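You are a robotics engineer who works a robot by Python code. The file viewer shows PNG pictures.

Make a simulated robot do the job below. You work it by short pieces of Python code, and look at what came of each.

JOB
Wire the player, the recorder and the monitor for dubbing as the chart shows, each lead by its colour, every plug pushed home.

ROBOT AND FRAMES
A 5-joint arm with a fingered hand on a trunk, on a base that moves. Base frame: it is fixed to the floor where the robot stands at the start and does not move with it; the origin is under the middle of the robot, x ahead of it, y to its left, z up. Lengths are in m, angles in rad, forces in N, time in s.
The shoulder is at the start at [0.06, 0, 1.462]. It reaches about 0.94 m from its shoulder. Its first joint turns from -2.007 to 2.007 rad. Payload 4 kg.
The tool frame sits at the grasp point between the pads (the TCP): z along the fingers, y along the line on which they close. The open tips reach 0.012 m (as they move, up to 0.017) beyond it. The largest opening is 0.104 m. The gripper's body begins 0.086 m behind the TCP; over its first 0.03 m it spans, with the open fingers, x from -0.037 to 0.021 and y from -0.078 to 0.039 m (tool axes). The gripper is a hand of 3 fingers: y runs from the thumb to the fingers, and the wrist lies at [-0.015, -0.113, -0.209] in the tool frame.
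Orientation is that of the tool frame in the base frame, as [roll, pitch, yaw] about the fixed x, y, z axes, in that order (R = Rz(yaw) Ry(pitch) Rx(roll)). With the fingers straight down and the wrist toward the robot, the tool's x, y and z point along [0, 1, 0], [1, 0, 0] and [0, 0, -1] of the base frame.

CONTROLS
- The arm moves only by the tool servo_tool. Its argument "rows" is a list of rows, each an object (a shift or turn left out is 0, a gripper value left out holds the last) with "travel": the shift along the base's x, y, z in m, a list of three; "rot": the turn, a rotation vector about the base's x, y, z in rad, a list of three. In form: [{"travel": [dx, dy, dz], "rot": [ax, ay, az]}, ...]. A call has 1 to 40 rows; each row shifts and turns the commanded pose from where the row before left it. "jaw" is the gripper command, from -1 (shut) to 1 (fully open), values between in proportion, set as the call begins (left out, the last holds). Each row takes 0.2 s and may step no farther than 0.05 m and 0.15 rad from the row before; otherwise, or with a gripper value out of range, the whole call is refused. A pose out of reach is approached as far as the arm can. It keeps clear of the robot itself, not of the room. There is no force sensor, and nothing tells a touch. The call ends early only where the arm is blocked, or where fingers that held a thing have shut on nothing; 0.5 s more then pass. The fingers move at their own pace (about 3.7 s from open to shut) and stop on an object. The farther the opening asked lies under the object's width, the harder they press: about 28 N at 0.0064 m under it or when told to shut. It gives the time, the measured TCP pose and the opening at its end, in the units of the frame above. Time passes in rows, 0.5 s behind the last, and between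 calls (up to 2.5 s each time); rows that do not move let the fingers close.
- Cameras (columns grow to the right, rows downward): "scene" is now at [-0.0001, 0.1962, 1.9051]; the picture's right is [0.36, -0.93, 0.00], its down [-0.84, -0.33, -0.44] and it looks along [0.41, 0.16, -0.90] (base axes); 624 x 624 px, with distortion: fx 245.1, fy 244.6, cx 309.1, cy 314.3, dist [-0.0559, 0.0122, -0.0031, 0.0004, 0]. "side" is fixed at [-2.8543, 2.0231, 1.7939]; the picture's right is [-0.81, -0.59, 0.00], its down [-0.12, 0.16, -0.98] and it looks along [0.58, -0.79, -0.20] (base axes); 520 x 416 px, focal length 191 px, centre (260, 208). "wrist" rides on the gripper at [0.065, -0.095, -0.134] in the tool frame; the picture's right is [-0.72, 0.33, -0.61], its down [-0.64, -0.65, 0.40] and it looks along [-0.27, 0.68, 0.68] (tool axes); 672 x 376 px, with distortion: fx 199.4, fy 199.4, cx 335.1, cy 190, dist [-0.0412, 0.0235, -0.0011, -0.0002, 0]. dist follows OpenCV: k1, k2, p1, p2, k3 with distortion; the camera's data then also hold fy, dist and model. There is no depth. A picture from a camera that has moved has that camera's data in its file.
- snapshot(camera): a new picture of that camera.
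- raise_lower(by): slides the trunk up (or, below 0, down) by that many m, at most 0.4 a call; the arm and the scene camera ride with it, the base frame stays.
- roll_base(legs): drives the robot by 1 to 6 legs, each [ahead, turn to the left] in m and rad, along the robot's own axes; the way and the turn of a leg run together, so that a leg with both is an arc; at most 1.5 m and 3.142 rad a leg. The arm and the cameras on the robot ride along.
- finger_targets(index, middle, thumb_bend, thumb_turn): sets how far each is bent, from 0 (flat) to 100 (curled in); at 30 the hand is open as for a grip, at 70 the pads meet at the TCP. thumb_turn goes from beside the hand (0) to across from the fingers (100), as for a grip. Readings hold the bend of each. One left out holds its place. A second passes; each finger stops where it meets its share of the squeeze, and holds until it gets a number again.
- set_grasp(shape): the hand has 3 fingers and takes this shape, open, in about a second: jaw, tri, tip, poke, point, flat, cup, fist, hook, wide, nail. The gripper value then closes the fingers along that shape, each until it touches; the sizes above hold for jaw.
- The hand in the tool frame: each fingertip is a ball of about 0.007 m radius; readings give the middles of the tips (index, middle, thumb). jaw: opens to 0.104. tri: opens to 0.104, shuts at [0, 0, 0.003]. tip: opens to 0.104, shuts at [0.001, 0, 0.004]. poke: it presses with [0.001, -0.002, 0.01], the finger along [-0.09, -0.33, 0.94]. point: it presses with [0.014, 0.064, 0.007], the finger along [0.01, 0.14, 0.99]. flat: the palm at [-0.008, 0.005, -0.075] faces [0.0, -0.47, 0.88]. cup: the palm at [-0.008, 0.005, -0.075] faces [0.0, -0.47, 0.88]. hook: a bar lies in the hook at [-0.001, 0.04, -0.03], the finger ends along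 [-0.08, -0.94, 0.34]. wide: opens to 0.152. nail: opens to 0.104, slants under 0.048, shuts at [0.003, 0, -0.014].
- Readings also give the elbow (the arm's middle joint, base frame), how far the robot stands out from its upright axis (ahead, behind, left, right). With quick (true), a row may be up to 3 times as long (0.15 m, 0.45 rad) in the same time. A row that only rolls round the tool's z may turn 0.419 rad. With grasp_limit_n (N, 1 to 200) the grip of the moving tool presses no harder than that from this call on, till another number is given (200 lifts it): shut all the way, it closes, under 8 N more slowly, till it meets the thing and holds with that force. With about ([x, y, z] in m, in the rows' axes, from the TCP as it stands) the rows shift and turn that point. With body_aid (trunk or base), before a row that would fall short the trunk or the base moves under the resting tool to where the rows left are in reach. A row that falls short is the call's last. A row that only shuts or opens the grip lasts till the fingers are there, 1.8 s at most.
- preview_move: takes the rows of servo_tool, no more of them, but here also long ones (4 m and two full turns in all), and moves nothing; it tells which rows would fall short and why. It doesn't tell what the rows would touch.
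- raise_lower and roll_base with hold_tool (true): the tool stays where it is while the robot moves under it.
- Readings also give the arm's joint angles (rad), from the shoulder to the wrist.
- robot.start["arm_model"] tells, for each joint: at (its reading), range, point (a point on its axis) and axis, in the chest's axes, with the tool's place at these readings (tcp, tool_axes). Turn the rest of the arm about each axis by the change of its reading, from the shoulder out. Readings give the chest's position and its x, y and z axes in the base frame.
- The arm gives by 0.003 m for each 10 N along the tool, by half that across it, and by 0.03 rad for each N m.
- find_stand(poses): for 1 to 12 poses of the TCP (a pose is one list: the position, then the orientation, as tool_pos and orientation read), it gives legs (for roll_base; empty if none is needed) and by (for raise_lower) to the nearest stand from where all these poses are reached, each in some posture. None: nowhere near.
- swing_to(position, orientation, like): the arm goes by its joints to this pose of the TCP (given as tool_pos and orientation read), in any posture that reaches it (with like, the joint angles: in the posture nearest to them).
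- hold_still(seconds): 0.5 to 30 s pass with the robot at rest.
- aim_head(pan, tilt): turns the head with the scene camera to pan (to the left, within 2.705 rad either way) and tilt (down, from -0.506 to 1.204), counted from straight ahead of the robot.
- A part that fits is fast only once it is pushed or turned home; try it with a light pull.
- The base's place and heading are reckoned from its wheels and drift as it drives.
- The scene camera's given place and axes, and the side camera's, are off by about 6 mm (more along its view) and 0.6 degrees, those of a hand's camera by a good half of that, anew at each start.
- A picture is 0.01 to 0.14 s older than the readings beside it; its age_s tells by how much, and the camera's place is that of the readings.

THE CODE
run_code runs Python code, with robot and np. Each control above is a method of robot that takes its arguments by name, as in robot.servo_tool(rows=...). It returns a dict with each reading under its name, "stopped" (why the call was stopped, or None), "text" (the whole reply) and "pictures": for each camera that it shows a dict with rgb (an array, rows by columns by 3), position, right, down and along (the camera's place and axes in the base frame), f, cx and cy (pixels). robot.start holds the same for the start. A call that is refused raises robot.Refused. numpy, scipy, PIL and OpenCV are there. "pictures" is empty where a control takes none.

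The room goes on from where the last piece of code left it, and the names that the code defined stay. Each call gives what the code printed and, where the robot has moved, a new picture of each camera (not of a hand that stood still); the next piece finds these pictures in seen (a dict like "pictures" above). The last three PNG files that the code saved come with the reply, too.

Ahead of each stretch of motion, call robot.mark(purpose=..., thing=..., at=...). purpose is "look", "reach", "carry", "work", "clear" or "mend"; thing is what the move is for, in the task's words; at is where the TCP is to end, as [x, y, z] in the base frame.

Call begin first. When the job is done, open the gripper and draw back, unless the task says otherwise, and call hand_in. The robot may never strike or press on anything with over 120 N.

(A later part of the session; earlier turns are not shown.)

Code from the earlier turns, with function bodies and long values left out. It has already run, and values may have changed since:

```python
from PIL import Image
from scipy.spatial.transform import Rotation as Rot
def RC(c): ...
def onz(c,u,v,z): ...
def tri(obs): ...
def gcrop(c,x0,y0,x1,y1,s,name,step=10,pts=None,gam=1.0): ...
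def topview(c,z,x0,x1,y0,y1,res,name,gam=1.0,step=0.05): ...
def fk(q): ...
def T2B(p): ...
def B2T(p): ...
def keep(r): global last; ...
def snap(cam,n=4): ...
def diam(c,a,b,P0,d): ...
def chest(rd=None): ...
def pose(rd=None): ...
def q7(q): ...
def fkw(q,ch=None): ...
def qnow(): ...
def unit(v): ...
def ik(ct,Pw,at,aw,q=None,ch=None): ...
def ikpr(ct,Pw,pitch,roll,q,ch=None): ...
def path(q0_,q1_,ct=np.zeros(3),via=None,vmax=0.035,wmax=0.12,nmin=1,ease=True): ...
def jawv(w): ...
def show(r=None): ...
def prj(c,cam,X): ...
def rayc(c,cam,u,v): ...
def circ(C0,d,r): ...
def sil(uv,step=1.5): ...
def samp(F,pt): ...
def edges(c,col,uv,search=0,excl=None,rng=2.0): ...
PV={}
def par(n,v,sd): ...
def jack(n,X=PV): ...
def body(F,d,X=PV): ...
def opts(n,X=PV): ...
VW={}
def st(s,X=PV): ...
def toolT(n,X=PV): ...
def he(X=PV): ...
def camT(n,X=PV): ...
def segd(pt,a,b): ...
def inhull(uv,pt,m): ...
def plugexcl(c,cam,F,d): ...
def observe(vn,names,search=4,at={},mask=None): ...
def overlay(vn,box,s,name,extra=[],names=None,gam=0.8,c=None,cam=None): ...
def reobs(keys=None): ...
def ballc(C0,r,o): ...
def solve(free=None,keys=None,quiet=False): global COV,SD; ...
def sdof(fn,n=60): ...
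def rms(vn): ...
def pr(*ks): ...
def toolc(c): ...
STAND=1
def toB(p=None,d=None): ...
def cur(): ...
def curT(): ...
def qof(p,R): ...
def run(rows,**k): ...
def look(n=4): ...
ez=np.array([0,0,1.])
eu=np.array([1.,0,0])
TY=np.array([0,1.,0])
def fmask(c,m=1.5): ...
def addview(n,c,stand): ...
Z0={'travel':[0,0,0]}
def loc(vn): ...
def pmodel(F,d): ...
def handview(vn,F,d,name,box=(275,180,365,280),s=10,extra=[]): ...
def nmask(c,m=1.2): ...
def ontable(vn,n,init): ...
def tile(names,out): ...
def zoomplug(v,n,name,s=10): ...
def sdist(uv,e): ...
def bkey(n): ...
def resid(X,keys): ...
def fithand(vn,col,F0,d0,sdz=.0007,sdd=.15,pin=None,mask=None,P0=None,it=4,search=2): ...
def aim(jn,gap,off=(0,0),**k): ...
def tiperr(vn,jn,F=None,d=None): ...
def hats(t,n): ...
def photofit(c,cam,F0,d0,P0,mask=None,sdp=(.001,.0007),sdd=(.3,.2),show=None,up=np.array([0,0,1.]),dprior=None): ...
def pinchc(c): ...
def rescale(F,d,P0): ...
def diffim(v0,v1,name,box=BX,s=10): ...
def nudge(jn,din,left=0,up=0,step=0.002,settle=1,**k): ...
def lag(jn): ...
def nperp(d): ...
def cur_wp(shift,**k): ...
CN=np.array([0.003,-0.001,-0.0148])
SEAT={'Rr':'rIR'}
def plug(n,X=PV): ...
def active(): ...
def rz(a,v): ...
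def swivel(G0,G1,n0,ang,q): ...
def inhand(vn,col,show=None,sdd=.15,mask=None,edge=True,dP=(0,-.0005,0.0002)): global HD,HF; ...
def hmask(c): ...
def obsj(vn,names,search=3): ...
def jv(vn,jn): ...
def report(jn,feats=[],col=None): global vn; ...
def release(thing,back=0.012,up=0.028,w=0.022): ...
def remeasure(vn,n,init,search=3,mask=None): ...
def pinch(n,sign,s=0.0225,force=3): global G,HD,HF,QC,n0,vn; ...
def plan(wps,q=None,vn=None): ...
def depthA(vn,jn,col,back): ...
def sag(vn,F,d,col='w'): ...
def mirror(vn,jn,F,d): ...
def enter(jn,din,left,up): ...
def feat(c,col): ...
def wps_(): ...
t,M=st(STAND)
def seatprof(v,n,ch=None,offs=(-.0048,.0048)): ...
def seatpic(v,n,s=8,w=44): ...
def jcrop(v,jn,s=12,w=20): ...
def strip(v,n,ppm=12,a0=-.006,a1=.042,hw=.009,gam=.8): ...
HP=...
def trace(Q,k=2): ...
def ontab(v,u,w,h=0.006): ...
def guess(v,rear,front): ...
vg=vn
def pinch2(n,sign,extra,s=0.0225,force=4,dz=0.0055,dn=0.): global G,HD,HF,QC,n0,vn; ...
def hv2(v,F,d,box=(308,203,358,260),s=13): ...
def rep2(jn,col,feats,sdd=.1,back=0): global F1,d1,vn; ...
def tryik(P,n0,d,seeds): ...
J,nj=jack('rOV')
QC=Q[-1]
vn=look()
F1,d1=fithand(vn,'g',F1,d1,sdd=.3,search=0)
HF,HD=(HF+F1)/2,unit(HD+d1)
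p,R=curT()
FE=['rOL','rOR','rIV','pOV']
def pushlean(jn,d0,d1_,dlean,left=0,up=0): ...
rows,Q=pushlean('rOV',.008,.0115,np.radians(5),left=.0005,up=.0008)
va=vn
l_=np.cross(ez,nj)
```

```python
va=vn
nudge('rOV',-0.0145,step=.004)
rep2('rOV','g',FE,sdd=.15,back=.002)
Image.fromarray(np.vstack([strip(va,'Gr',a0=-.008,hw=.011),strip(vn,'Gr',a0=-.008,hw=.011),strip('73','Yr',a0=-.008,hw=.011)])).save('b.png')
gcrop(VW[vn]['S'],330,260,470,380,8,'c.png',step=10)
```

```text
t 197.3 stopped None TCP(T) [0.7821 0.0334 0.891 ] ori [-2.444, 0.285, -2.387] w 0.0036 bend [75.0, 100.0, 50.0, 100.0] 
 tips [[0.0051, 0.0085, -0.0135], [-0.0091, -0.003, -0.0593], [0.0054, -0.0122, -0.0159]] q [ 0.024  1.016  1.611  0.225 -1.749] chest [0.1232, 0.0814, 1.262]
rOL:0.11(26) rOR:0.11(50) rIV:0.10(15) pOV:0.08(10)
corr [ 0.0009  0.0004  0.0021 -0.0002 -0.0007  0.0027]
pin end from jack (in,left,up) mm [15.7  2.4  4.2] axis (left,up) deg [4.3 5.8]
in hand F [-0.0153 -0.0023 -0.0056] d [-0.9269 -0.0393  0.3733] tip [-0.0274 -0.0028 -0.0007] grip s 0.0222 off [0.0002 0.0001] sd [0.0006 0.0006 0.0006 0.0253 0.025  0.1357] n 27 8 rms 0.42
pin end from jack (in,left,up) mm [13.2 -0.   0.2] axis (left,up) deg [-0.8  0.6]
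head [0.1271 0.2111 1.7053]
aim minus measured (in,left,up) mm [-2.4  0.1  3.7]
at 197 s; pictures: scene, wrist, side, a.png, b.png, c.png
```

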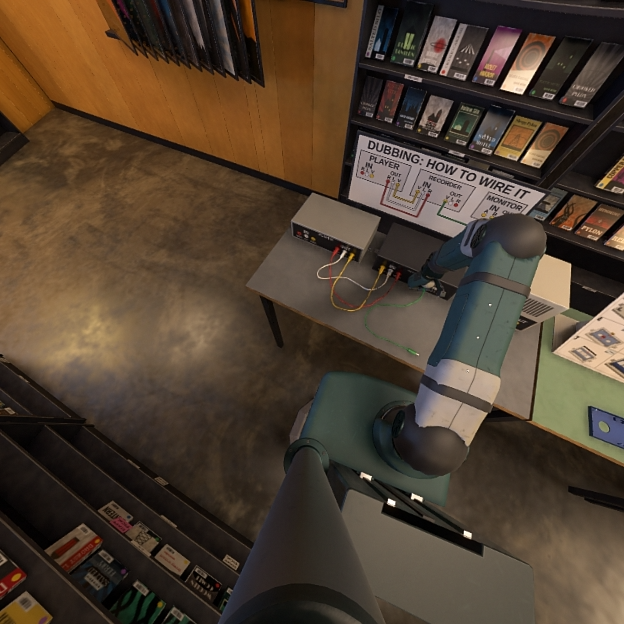

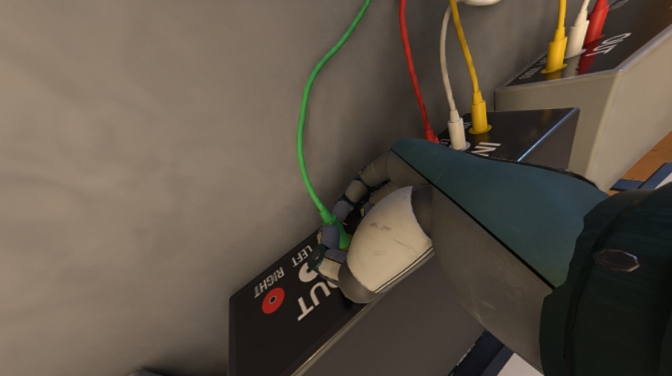

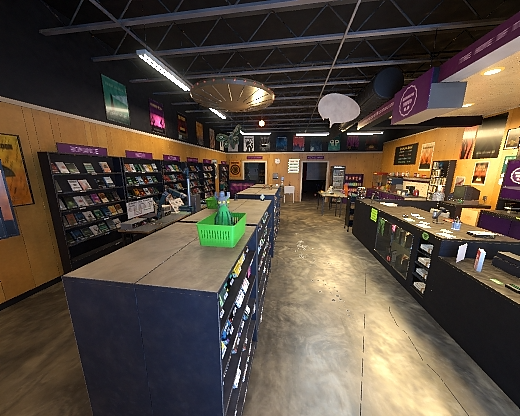

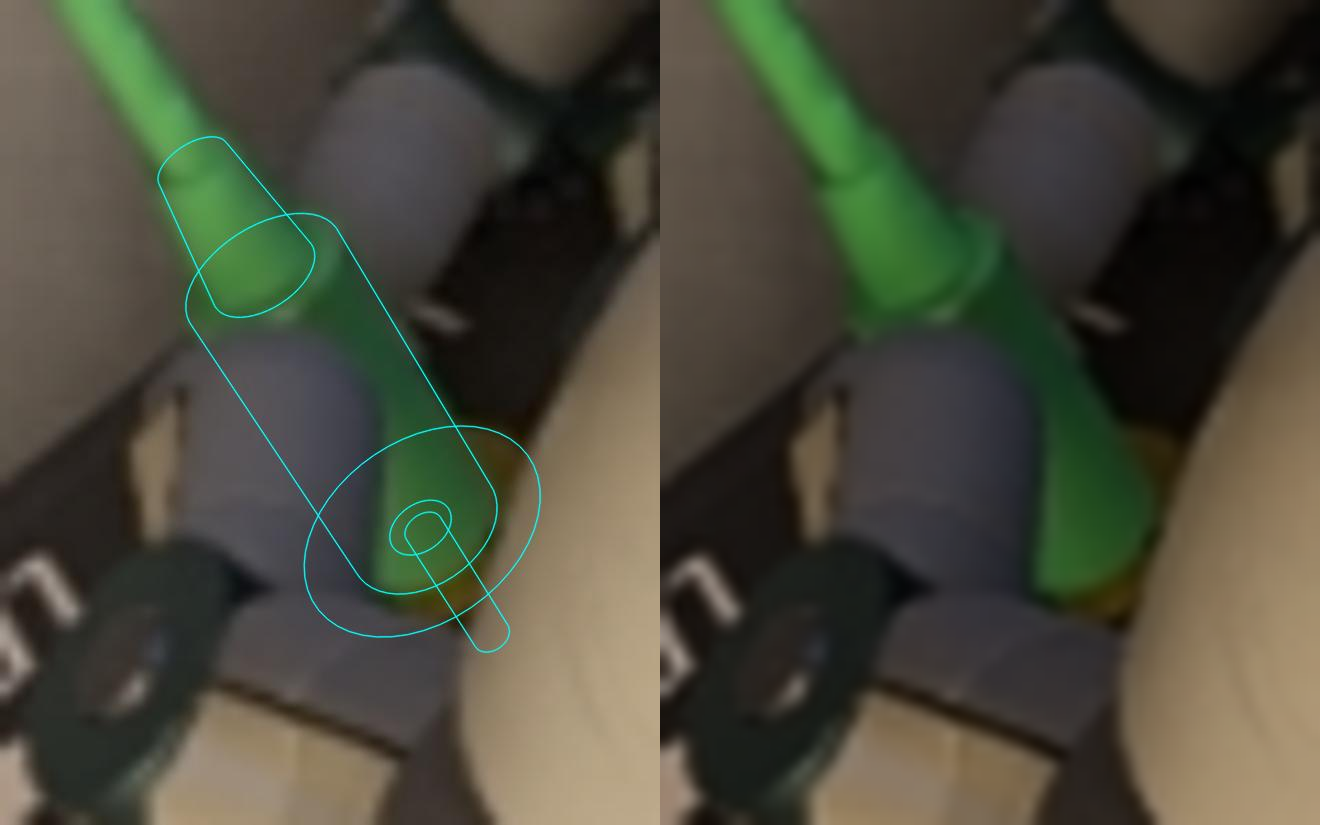

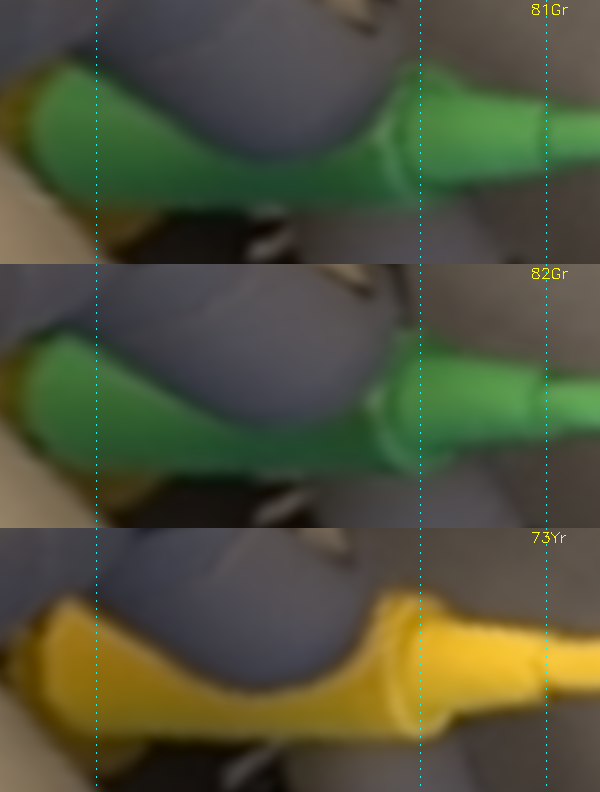

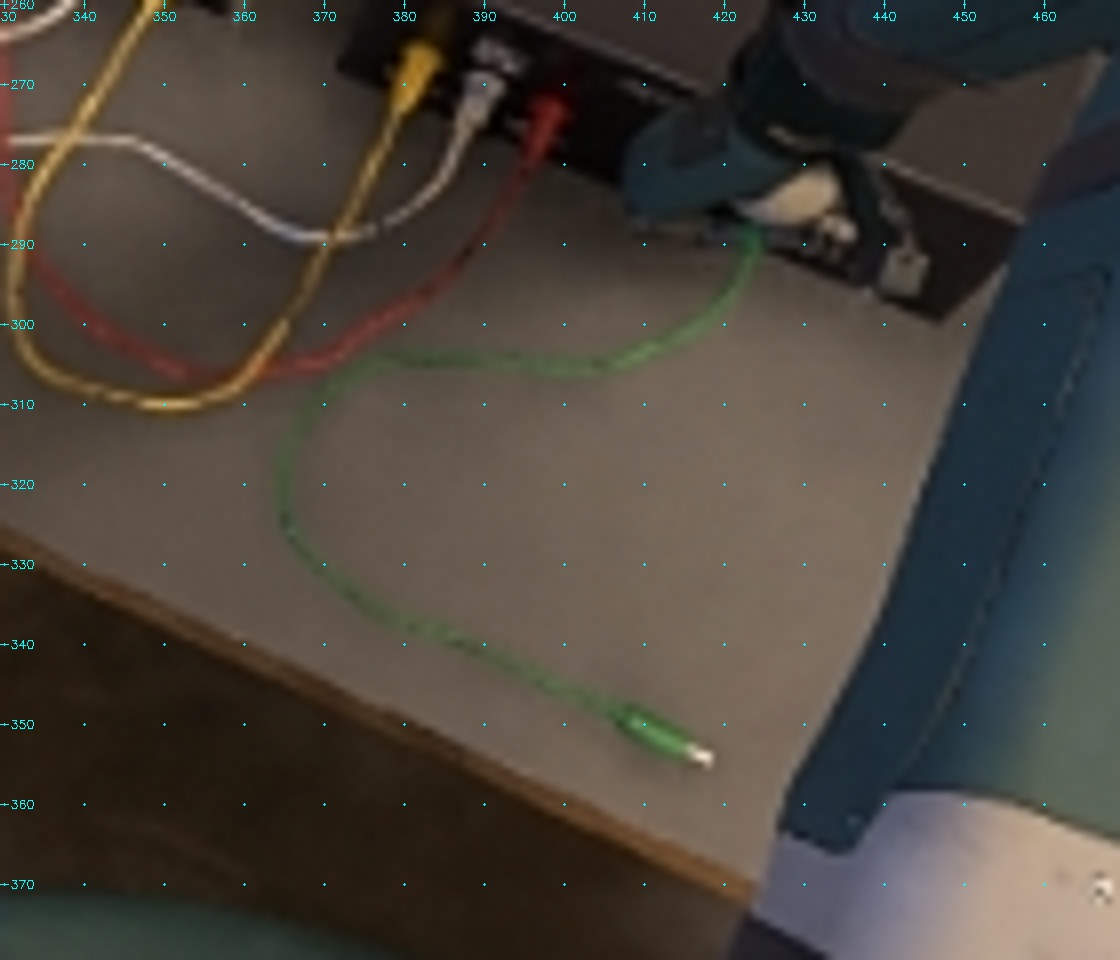

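```python
def scam(c): 
    t,M=st(STAND);return t+M@np.array(c['position']),M@RC(c)
def sprj(v,P): c=VW[v]['S'];return prj(c,scam(c),P)
W0=np.array([-0.015,-0.113,-0.209]);aW=unit(np.array([0,.476,.88]))
def wristpic(v,name,s=10):
    p,R=toolT(v);c=VW[v]['S']
    off=np.array([383.5,266.5])-0  # unused
    uv=sprj(v,p+R@(W0+.1*aW))[0].astype(int)
    ex=[p+circ(W0+k*aW,aW,.04)@R.T for k in (0.04,.07,.1)]+[circ(*jack(n),.0096) for n in ['rOV','rOL','rOR','rIV','mA','mB']]+[ballc(p+R@he()[0],.01,scam(c)[0])]
    overlay('x',(uv[0]-45,uv[1]-45,uv[0]+45,uv[1]+45),s,name,extra=ex,names=[],c=c,cam=scam(c),gam=.6)
wristpic(vn,'a.png');wristpic('72','b.png');wristpic('57','c.png')
```

```text
at 197 s; pictures: a.png, b.png, c.png
```

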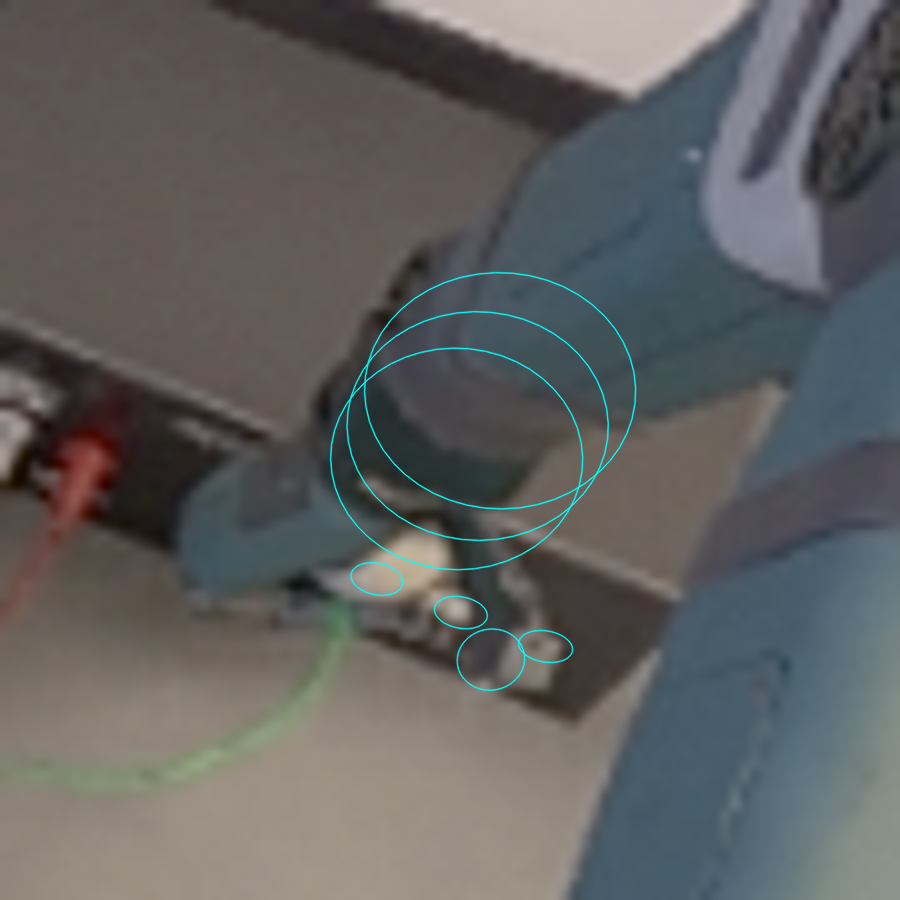

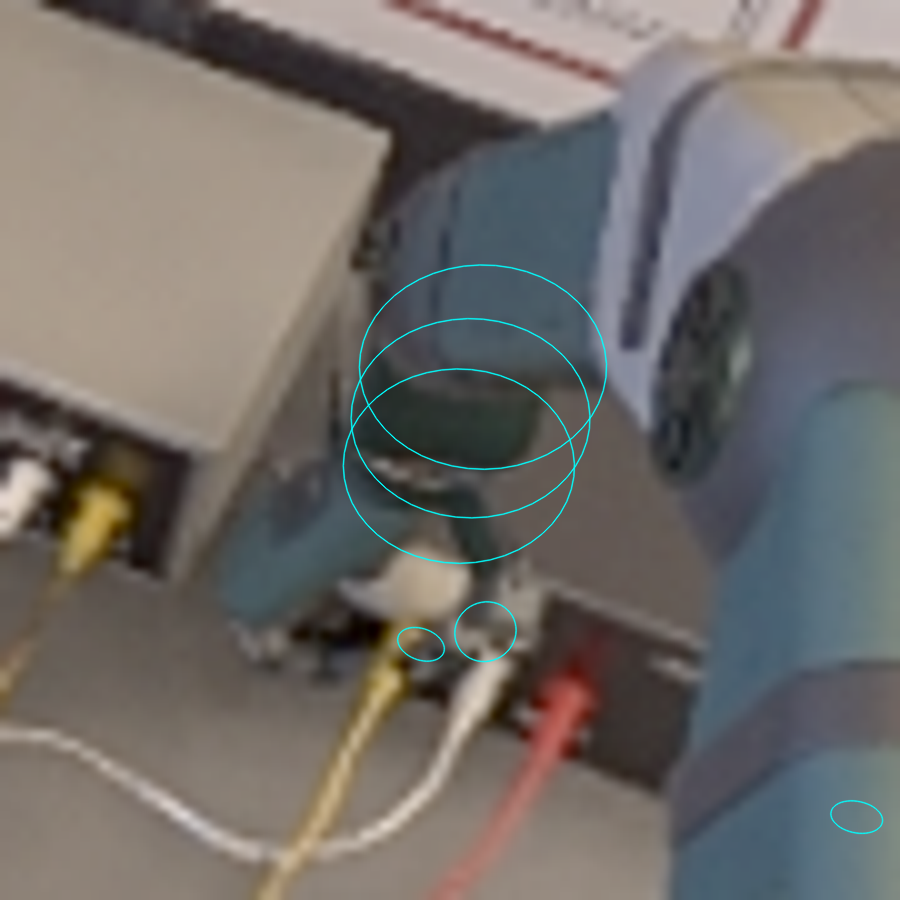

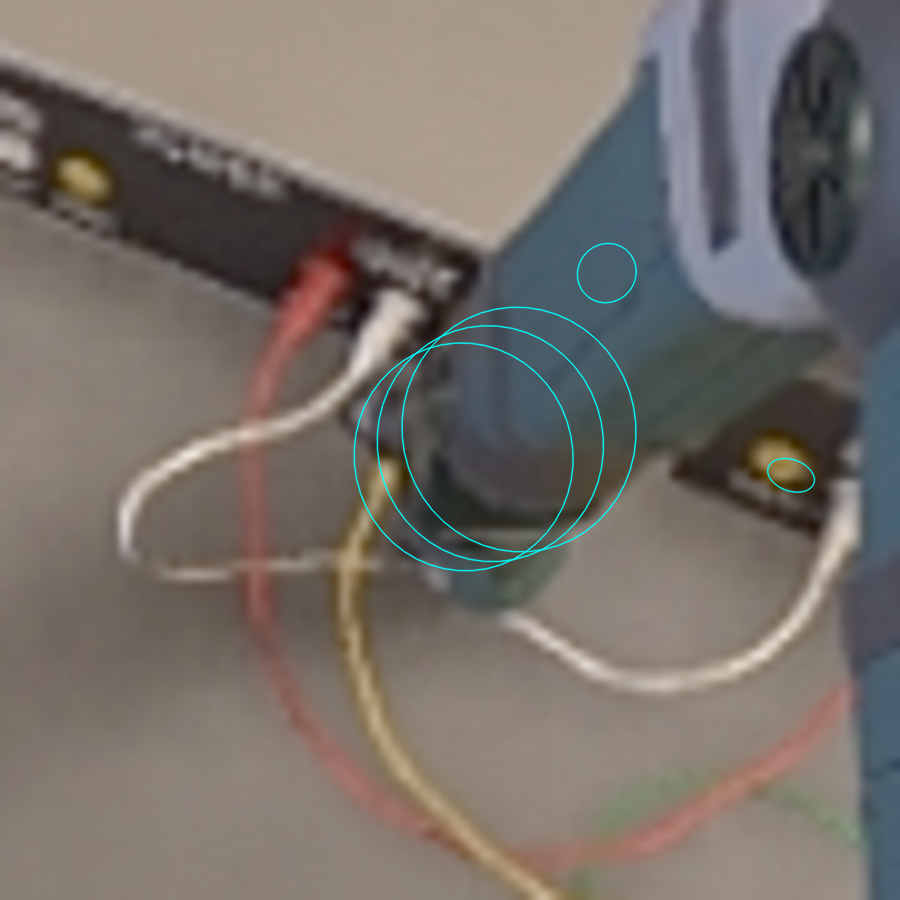

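```python
def clearm(q):
    t,M=st(STAND);p,R,pts=fkw(q);p=t+M@p;R=M@R;J,n=jack('mB')
    Wc=np.vstack([p+circ(W0+k*aW,aW,.033)@R.T for k in np.arange(-.02,.085,.01)]);Wc=Wc[Wc[:,2]<1.08]
    H=p+HP[:-1]@R.T;return ((Wc-J)@n).max().round(3),((H-J)@n).max().round(3),H[H[:,2].argmin()].round(3),(p+R@W0).round(3)
Jm,nm=jack('mB')
for ph in (15,20,25,30,35):
    d=unit(np.array([-np.cos(np.radians(ph)),-.05,np.sin(np.radians(ph))]));F=CN+.017*d
    q,e=ik(F,toB(Jm),d,toB(d=nm),q=np.array([.5,1,1.6,.2,-2.]));print(ph,q,round(e,5),clearm(q))
def sontab(v,u,w,h=.006):
    c=VW[v]['S'];o,d=rayc(c,scam(c),u,w);return o+d*(PV['zt'][0]+h-o[2])/d[2]
F,d=plug('Gn3');print(sprj(vg,np.array([F+.013*d,F,F-.027*d])))
Image.fromarray(np.hstack([np.array(Image.fromarray(VW[v]['S']['rgb']).crop((395,338,425,362)).resize((600,480),Image.BICUBIC)) for v in [vg,vn]])).save('a.png')
```

```text
15 [ 0.5026  1.1778  1.2283  0.5416 -2.1838] 0.0 (np.float64(0.004), np.float64(0.006), array([ 0.771, -0.21 ,  0.879]), array([ 0.755, -0.205,  1.119]))
20 [ 0.5028  1.1441  1.3217  0.4077 -2.2464] 0.0 (np.float64(-0.007), np.float64(-0.001), array([ 0.77 , -0.212,  0.877]), array([ 0.738, -0.198,  1.114]))
25 [ 0.5032  1.1192  1.4036  0.2773 -2.3136] 0.0 (np.float64(-0.018), np.float64(-0.009), array([ 0.769, -0.214,  0.874]), array([ 0.722, -0.192,  1.108]))
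30 [ 0.504   1.1025  1.4751  0.1499 -2.3863] 0.0 (np.float64(-0.03), np.float64(-0.016), array([ 0.768, -0.216,  0.871]), array([ 0.706, -0.186,  1.101]))
35 [ 0.505   1.0937  1.537   0.0256 -2.4654] 0.0 (np.float64(-0.041), np.float64(-0.016), array([ 0.767, -0.219,  0.869]), array([ 0.691, -0.18 ,  1.093]))
[[420.7326 356.526 ]
 [417.543  354.3081]
 [410.9787 349.7447]]
at 197 s; pictures: a.png
```

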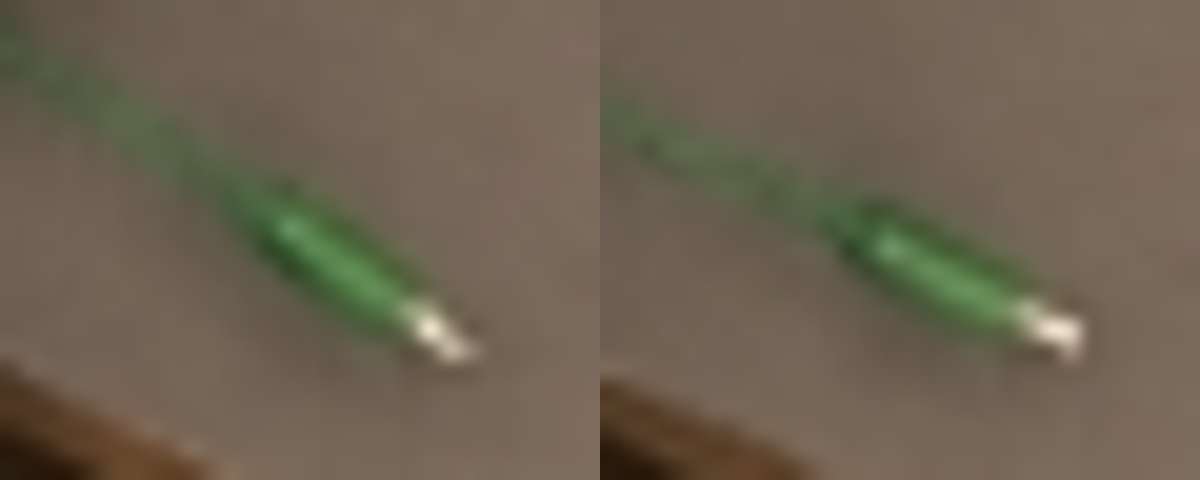

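```python
par('Gn4',[0.5238,-0.0178,-1.61],[.01,.01,.4])
F,d=plug('Gn4');G=F-.022*d;n0=rz(.12,-nperp(d))
p,R=curT();out=-0.032*R[:,2]-0.008*eu
rows1,Q1=plan([cur_wp(out,vmax=0.012)])
rows2,Q2=plan([dict(ct=CN,P=G+[0.003,0,.027],at=TY,aw=n0,seed=[.2,1.,2.5,-1.,-0.2],via=[p+R@CN+out+[-.04,0,.04],G+[.035,0,.075]],vmax=.035,wmax=.145)],q=Q1[-1]);trace(Q2)
print(len(rows2));r=robot.preview_move(rows=rows1+rows2);print(r['text'][:600])
G[2]=PV['zt'][0]+.0055
rows3,Q3=plan([dict(ct=CN,P=G,at=TY,aw=n0,vmax=0.012)],q=Q2[-1]);trace(Q3,4)
for sh,ang in (([.06,-.03,0],.45),([.06,-.03,0],.5),([.07,-.06,0],.4),([.07,-.06,0],.45)):
    rows4,Q4=swivel(G,G+sh,n0,ang,Q3[-1]);p,R,_=fkw(Q4[-1]);print(sh,ang,np.degrees(np.arcsin(-(M@R)[2,0])));trace(Q4[-1:],4)
```

```text
[-0.01  0.93  1.7   0.21 -1.71] [0.755 0.059 0.923] low [0.743 0.103 0.905] front [0.766 0.05  1.037] cam [0.655 0.035 1.051]
[-0.01  0.89  1.78  0.16 -1.58] [0.743 0.058 0.932] low [0.737 0.104 0.915] front [0.759 0.139 0.978] cam [0.637 0.041 1.056]
[ 0.    0.82  1.9   0.06 -1.41] [0.718 0.054 0.94 ] low [0.721 0.1   0.926] front [0.746 0.127 0.992] cam [0.606 0.048 1.06 ]
[ 0.02  0.76  2.06 -0.09 -1.19] [0.682 0.044 0.944] low [0.689 0.056 0.934] front [0.722 0.105 1.003] cam [0.565 0.054 1.059]
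[ 0.06  0.71  2.23 -0.28 -0.96] [0.638 0.032 0.941] low [0.649 0.043 0.933] front [0.688 0.075 1.009] cam [0.521 0.058 1.052]
[ 0.1   0.71  2.38 -0.49 -0.73] [0.595 0.019 0.933] low [0.609 0.028 0.926] front [0.649 0.042 1.006] cam [0.48  0.063 1.041]
[ 0.15  0.77  2.49 -0.7  -0.52] [0.56 0.01 0.92] low [0.576 0.016 0.915] front [0.613 0.012 0.997] cam [0.451 0.067 1.028]
[ 0.18  0.85  2.54 -0.88 -0.34] [0.538 0.005 0.905] low [0.555 0.009 0.902] front [0.587 0.027 0.937] cam [0.434 0.07  1.014]
[ 0.2   0.93  2.56 -1.   -0.22] [0.528 0.004 0.894] low [0.545 0.006 0.891] front [0.578 0.018 0.928] cam [0.428 0.073 1.004]
[ 0.2   0.93  2.56 -1.   -0.22] [0.528 0.004 0.894] low [0.545 0.006 0.891] front [0.578 0.018 0.928] cam [0.428 0.073 1.004]
16
would fall short: row 18 (row 18: joint 3 at its end (1 is at the shoulder); short by 0.005 m and 0.035 rad; the last pose is in reach with the trunk moved by 0.05 m; with body_aid the robot looks for a place from which the rows are in reach)
fingertips at the last pose, as now bent (base frame): [[0.471, 0.253, 0.896], [0.465, 0.241, 0.943], [0.453, 0.243, 0.898]]
[ 0.2   0.93  2.56 -1.   -0.22] [0.528 0.004 0.894] low [0.545 0.006 0.891] front [0.578 0.018 0.928] cam [0.428 0.073 1.004]
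[ 0.2   1.04  2.51 -1.06 -0.22] [0.525 0.004 0.867] low [0.542 0.006 0.864] front [0.575 0.018 0.901] cam [0.425 0.073 0.977]
[0.06, -0.03, 0] 0.45 33.687745571752316
[ 0.21  1.09  2.39 -1.18 -0.84] [ 0.585 -0.026  0.867] low [ 0.6   -0.018  0.864] front [ 0.624 -0.001  0.896] cam [0.444 0.028 0.931]
[ 0.21  1.09  2.39 -1.18 -0.84] [ 0.585 -0.026  0.867] low [ 0.6   -0.018  0.864] front [ 0.624 -0.001  0.896] cam [0.444 0.028 0.931]
[0.06, -0.03, 0] 0.5 37.446183198989786
[ 0.21  1.12  2.39 -1.25 -0.9 ] [ 0.585 -0.026  0.867] low [ 0.599 -0.017  0.864] front [0.621 0.002 0.896] cam [0.439 0.024 0.923]
[ 0.21  1.12  2.39 -1.25 -0.9 ] [ 0.585 -0.026  0.867] low [ 0.599 -0.017  0.864] front [0.621 0.002 0.896] cam [0.439 0.024 0.923]
[0.07, -0.06, 0] 0.4 35.3644740729098
[ 0.28  1.09  2.36 -1.17 -0.87] [ 0.595 -0.056  0.867] low [ 0.61  -0.049  0.864] front [ 0.634 -0.032  0.896] cam [0.456 0.007 0.928]
[ 0.28  1.09  2.36 -1.17 -0.87] [ 0.595 -0.056  0.867] low [ 0.61  -0.049  0.864] front [ 0.634 -0.032  0.896] cam [0.456 0.007 0.928]
[0.07, -0.06, 0] 0.45 39.3476044071809
[ 0.28  1.12  2.36 -1.25 -0.94] [ 0.595 -0.056  0.867] low [ 0.61  -0.048  0.864] front [ 0.632 -0.029  0.896] cam [0.451 0.003 0.919]
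[ 0.28  1.12  2.36 -1.25 -0.94] [ 0.595 -0.056  0.867] low [ 0.61  -0.048  0.864] front [ 0.632 -0.029  0.896] cam [0.451 0.003 0.919]
at 197 s; pictures: scene, wrist, side
```

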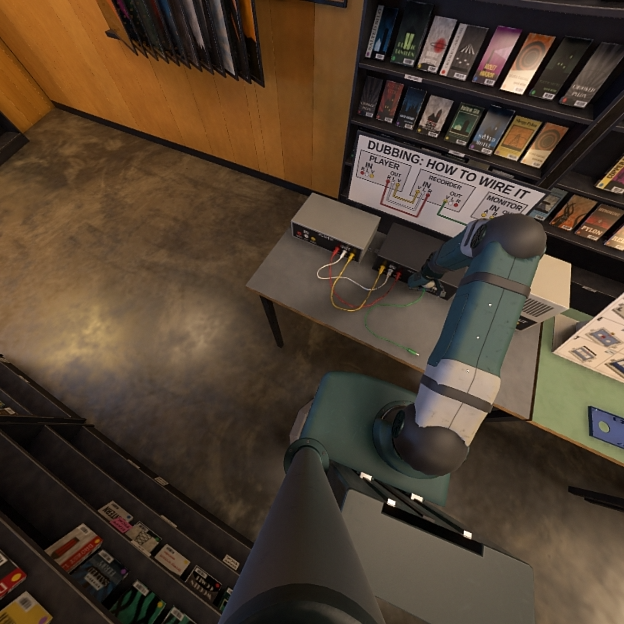

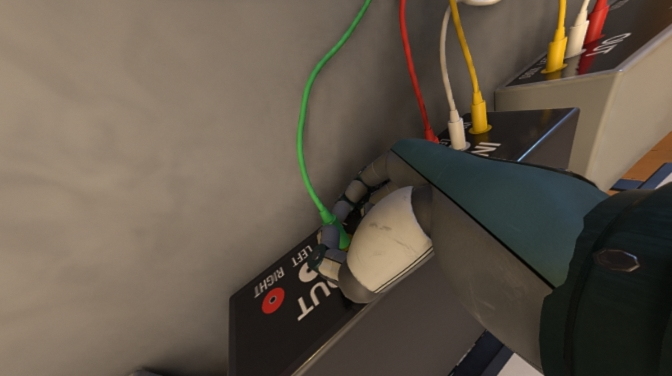

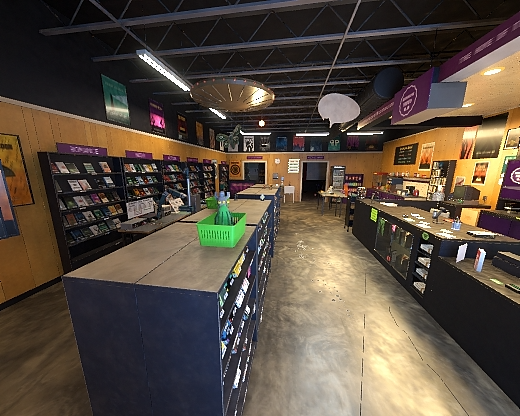

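```python
release('green plug in the recorder OUT VIDEO jack',back=0.008,up=0.032)
F,d=plug('Gn4');G=F-.022*d;n0=rz(.12,-nperp(d))
robot.mark(purpose='reach',thing='second plug of the green lead',at=toB(G).tolist())
keep(robot.raise_lower(by=0.05));show()
p,R=curT()
rows2,Q2=plan([dict(ct=CN,P=G+[0.002,0,.04],at=TY,aw=n0,seed=[.2,1.,2.5,-1.,-0.2],via=[G+[.04,0,.11]],vmax=.04,wmax=.145)]);trace(Q2,4)
r=robot.preview_move(rows=rows2);print(r['text'][:200])
assert 'fall short' not in r['text'][:40]
run(rows2)
vn=look();obsj(vn,['rOV','rOL','rOR','rIV','rIL','rIR'],3);loc(vn)
remeasure(vn,'Gn5',PV['Gn4'],mask=nmask(VW[vn],2));zoomplug(vn,'Gn5','a.png',12)
Image.fromarray(VW[vn]['rgb']).resize((1344,752),Image.BICUBIC).save('b.png')
```

```text
t 199.2 stopped None TCP(T) [0.7613 0.0527 0.9158] ori [-2.453, 0.288, -2.388] w 0.0221 bend [72.0, 93.0, 50.0, 100.0] 
 tips [[0.0022, 0.019, -0.0126], [-0.0092, -0.0042, -0.0468], [0.0027, -0.0187, -0.0148]] q [-0.009  0.92   1.723  0.206 -1.717] chest [0.1239, 0.0819, 1.2621]
t 200.4 stopped None TCP(T) [0.7618 0.0521 0.9661] ori [-2.451, 0.288, -2.388] w 0.0221 bend [72.0, 93.0, 50.0, 100.0] 
 tips [[0.0022, 0.019, -0.0126], [-0.0092, -0.0042, -0.0468], [0.0027, -0.0187, -0.0148]] q [-0.01   0.92   1.723  0.206 -1.717] chest [0.1233, 0.0833, 1.312]
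[-0.01  0.92  1.73  0.2  -1.72] [0.752 0.06  0.976] low [0.74  0.104 0.958] front [0.762 0.051 1.09 ] cam [0.652 0.036 1.104]
[ 0.02  0.82  2.02 -0.07 -1.41] [0.682 0.04  0.973] low [0.686 0.086 0.96 ] front [0.711 0.113 1.026] cam [0.569 0.037 1.093]
[ 0.09  0.79  2.31 -0.44 -0.97] [0.602 0.018 0.959] low [0.613 0.029 0.951] front [0.653 0.06  1.026] cam [0.485 0.049 1.07 ]
[ 0.17  0.91  2.46 -0.82 -0.53] [0.548 0.007 0.932] low [0.564 0.012 0.927] front [0.601 0.008 1.01 ] cam [0.439 0.065 1.04 ]
[ 0.21  1.07  2.48 -1.07 -0.22] [0.527 0.004 0.907] low [0.544 0.006 0.904] front [0.577 0.018 0.941] cam [0.427 0.074 1.017]
[ 0.21  1.07  2.48 -1.07 -0.22] [0.527 0.004 0.907] low [0.544 0.006 0.904] front [0.577 0.018 0.941] cam [0.427 0.074 1.017]
every row is in reach
fingertips at the last pose, as now bent (base frame): [[0.484, 0.256, 0.906], [0.468, 0.239, 0.941], [0.451, 0.237, 0.908]]
t 204.1 stopped None TCP(T) [ 0.53   -0.0022  0.8927] ori [3.138, 0.136, 2.131] w 0.0221 bend [72.0, 93.0, 50.0, 100.0] 
 tips [[0.0022, 0.019, -0.0126], [-0.0092, -0.0042, -0.0468], [0.0027, -0.0187, -0.0148]] q [ 0.209  1.068  2.48  -1.068 -0.222] chest [0.1232, 0.0831, 1.312]
rOV:0.11(13) rOL:0.10(23) rOR:0.07(22) rIL:0.17(14) rIR:0.29(18)
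corr [-0.0002 -0.0001 -0.001   0.      0.0019  0.0002]
Gn5 [ 0.5238 -0.0173 -1.6071] [0.0003 0.0006 0.0196]
at 204 s; pictures: scene, wrist, side, a.png, b.png
```

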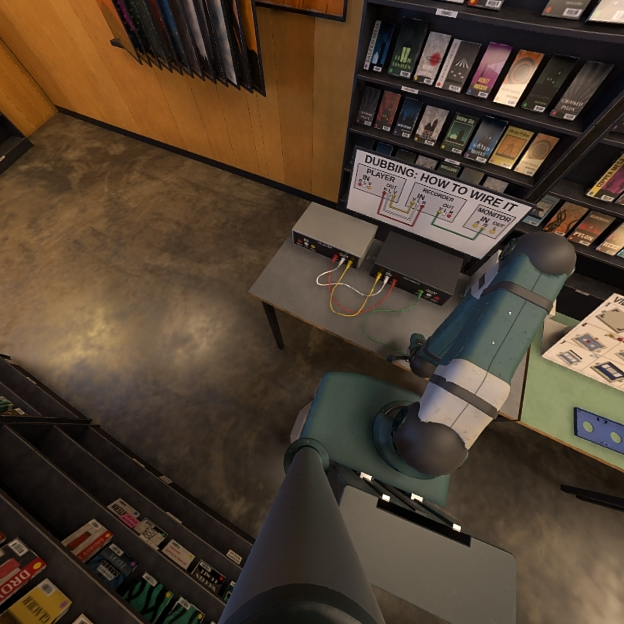

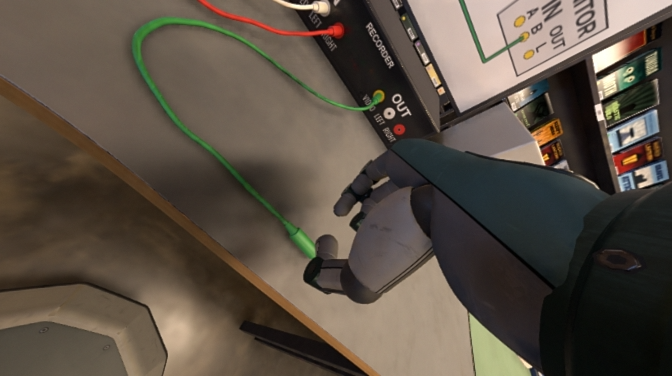

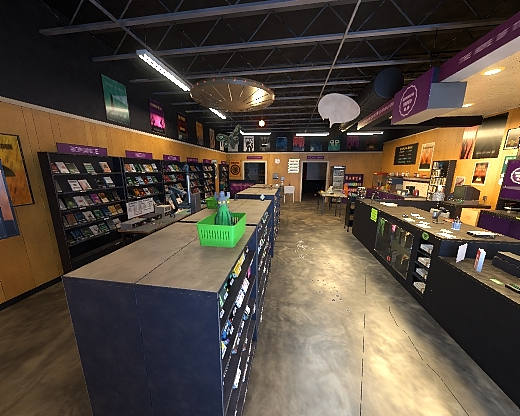

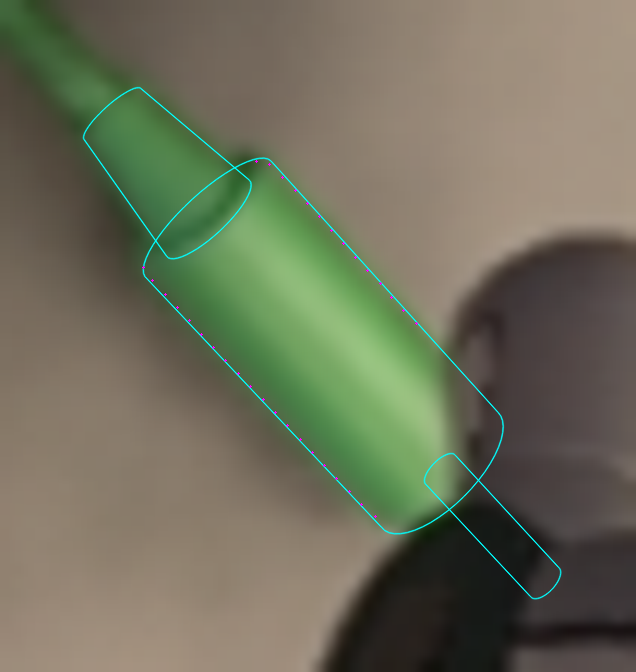

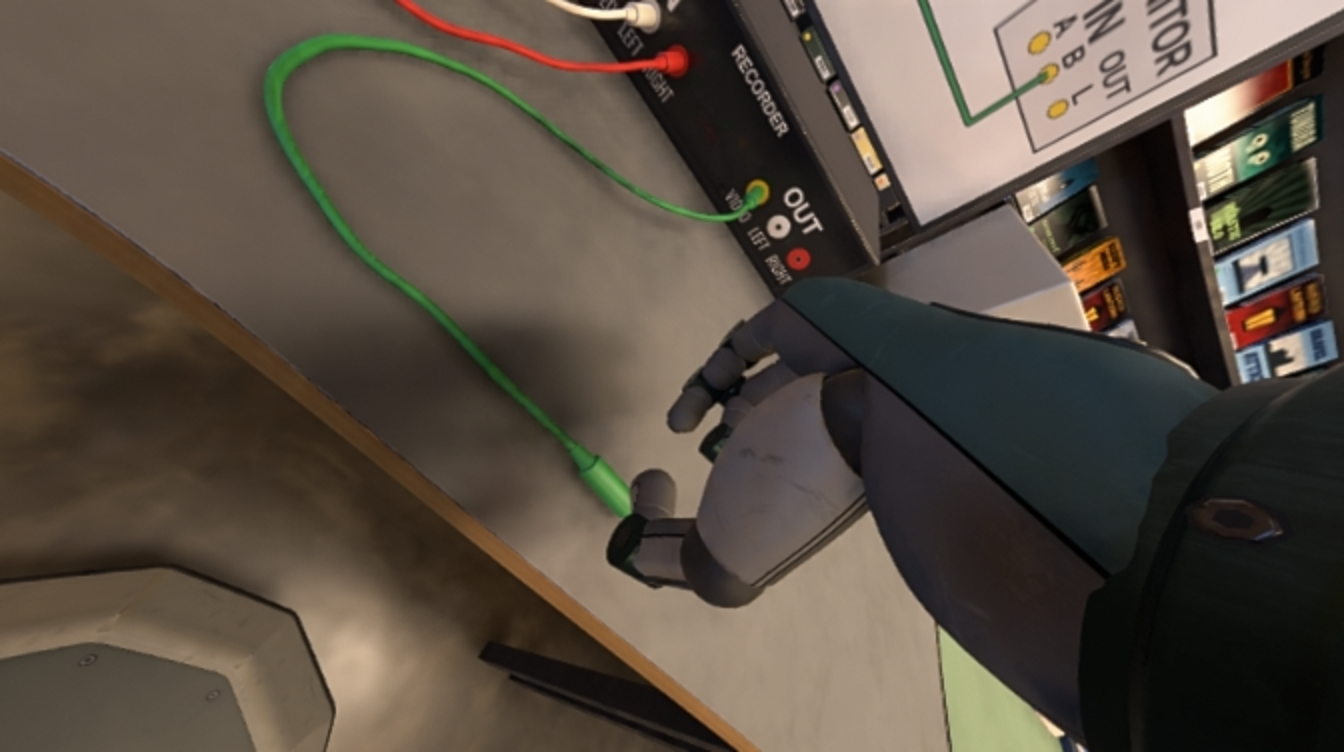

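```python
pinch2('Gn5',-1,0.12,s=0.0215,force=3)
p,R=toolT(vn);print(p+R@HF,R@HD)
G1=G+[.075,-.065,0]
for ang in (.44,.46,.48):
    n1=rz(ang,n0);rows,Q=swivel(G,G1,n0,ang,QC);p,R,_=fkw(Q[-1]);print(ang,len(rows),np.degrees(np.arcsin(-(M@R)[2,0])))
trace(Q,3);print(robot.preview_move(rows=rows)['text'][:200])
```

```text
t 205.5 stopped None TCP(T) [0.524  0.0004 0.8539] ori [-3.141, 0.136, 2.133] w 0.0224 bend [72.0, 93.0, 50.0, 100.0] 
 tips [[0.003, 0.0177, -0.0142], [-0.0092, -0.0042, -0.0468], [0.0027, -0.0187, -0.0148]] q [ 0.206  1.21   2.4   -1.124 -0.223] chest [0.1232, 0.0829, 1.3121]
t 207.0 stopped None TCP(T) [0.5229 0.     0.8534] ori [-3.141, 0.138, 2.135] w 0.0084 bend [75.0, 96.0, 50.0, 100.0] 
 tips [[0.003, 0.0091, -0.0144], [-0.008, -0.0046, -0.0518], [0.0037, -0.0146, -0.0154]] q [ 0.206  1.211  2.402 -1.129 -0.223] chest [0.1231, 0.0831, 1.312]
pinch error [-0.0027  0.0007  0.002 ]
in hand F [-0.0178 -0.003  -0.0112] d [-0.9912 -0.0183  0.1309] tip [-0.0307 -0.0032 -0.0095] grip s 0.0214 off [0.0005 0.0002] sd [0.0005 0.0005 0.0006 0.0206 0.025  0.0935] n 27 10 rms 0.36
[ 0.5216 -0.0163  0.8677] [ 0.0631 -0.998   0.0048]
0.44 7 39.9653379299032
0.46 7 41.743833243156324
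0.48 8 43.628713515388235
[ 0.21  1.21  2.39 -1.12 -0.23] [0.524 0.004 0.867] low [0.541 0.006 0.864] front [0.574 0.018 0.901] cam [0.424 0.074 0.976]
[ 0.25  1.21  2.31 -1.13 -0.6 ] [ 0.562 -0.028  0.867] low [ 0.578 -0.023  0.864] front [ 0.607 -0.018  0.896] cam [0.44  0.039 0.953]
[ 0.28  1.25  2.26 -1.22 -0.83] [ 0.585 -0.048  0.867] low [ 0.6   -0.041  0.864] front [ 0.625 -0.026  0.896] cam [0.448 0.015 0.932]
[ 0.29  1.32  2.22 -1.35 -1.01] [ 0.6   -0.061  0.867] low [ 0.615 -0.053  0.864] front [ 0.635 -0.031  0.895] cam [ 0.452 -0.004  0.91 ]
every row is in reach
fingertips at the last pose, as now bent (base frame): [[0.562, 0.231, 0.867], [0.54, 0.229, 0.902], [0.55, 0.212, 0.868]]
at 207 s; pictures: scene, wrist, side, a.png
```

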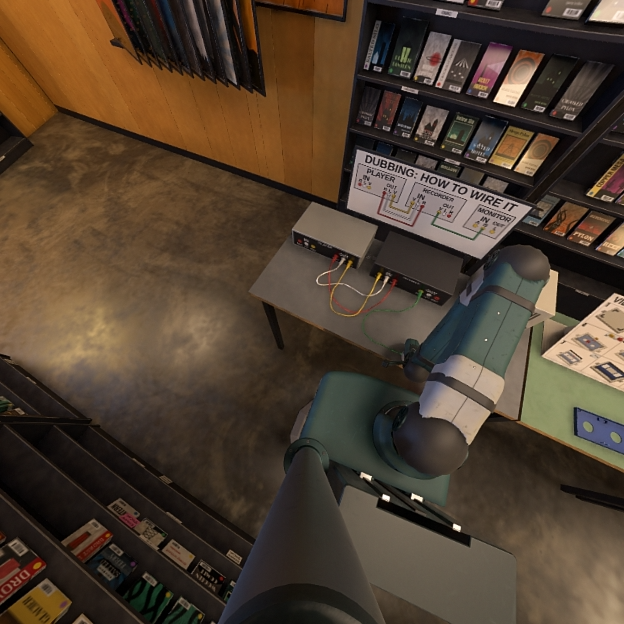

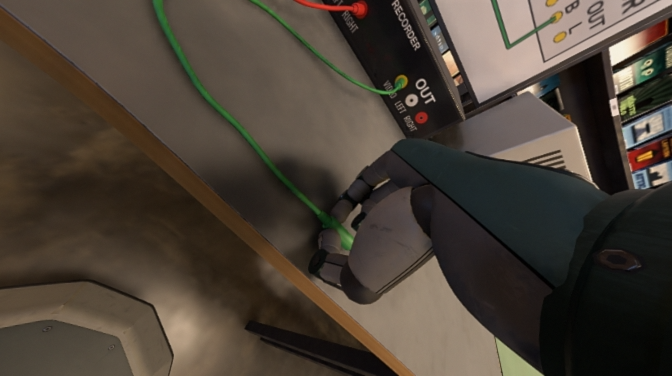

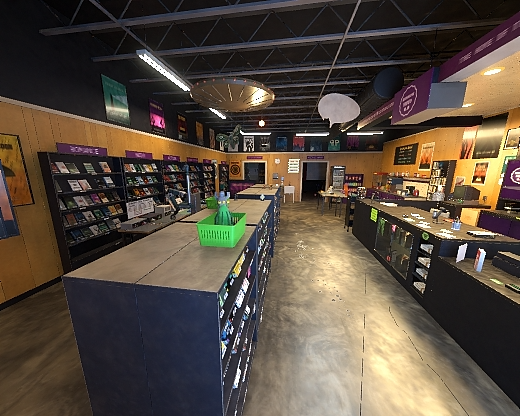

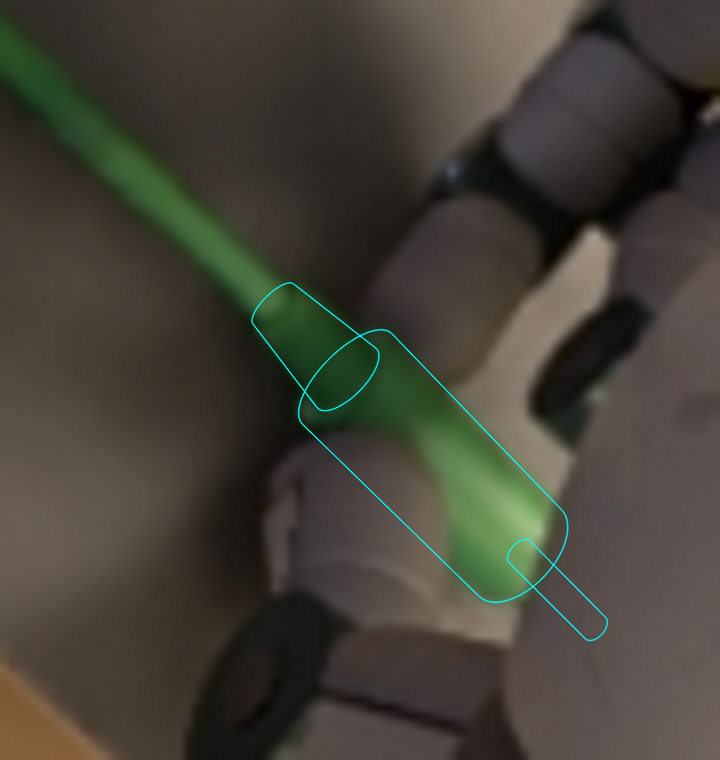

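```python
J,nj=jack('mB')
robot.mark(purpose='carry',thing='green lead to the monitor IN B jack',at=toB(J-0.05*nj).tolist())
run(rows);QC=Q[-1]
vn=look();p,R=toolT(vn)
HD=unit(np.array([-.86,-.05,.5]));HF=pinchc(VW[vn])+.021*HD
HF,HD=fithand(vn,'g',HF,HD,sdd=.2)
print(p+R@HF,R@HD,p+R@CN)
Image.fromarray(hv2(vn,HF,HD)).save('b.png')
```

```text
t 209.1 stopped None TCP(T) [ 0.6041 -0.0702  0.8603] ori [-3.138, 0.756, 2.618] w 0.0077 bend [75.0, 97.0, 50.0, 100.0] 
 tips [[0.003, 0.0091, -0.0144], [-0.0084, -0.0044, -0.0527], [0.0037, -0.0146, -0.0154]] q [ 0.288  1.306  2.231 -1.342 -1.007] chest [0.123, 0.0831, 1.312]
in hand F [-0.0145 -0.0025 -0.0006] d [-0.8053 -0.0042  0.5929] tip [-0.025  -0.0026  0.0071] grip s 0.0224 off [0.0004 0.0004] sd [0.0009 0.0008 0.0006 0.0224 0.0165 0.1221] n 27 2 rms 0.34
[ 0.6089 -0.08    0.8702] [ 0.5267 -0.8414  0.1208] [ 0.5981 -0.0602  0.8685]
at 209 s; pictures: scene, wrist, side, b.png
```

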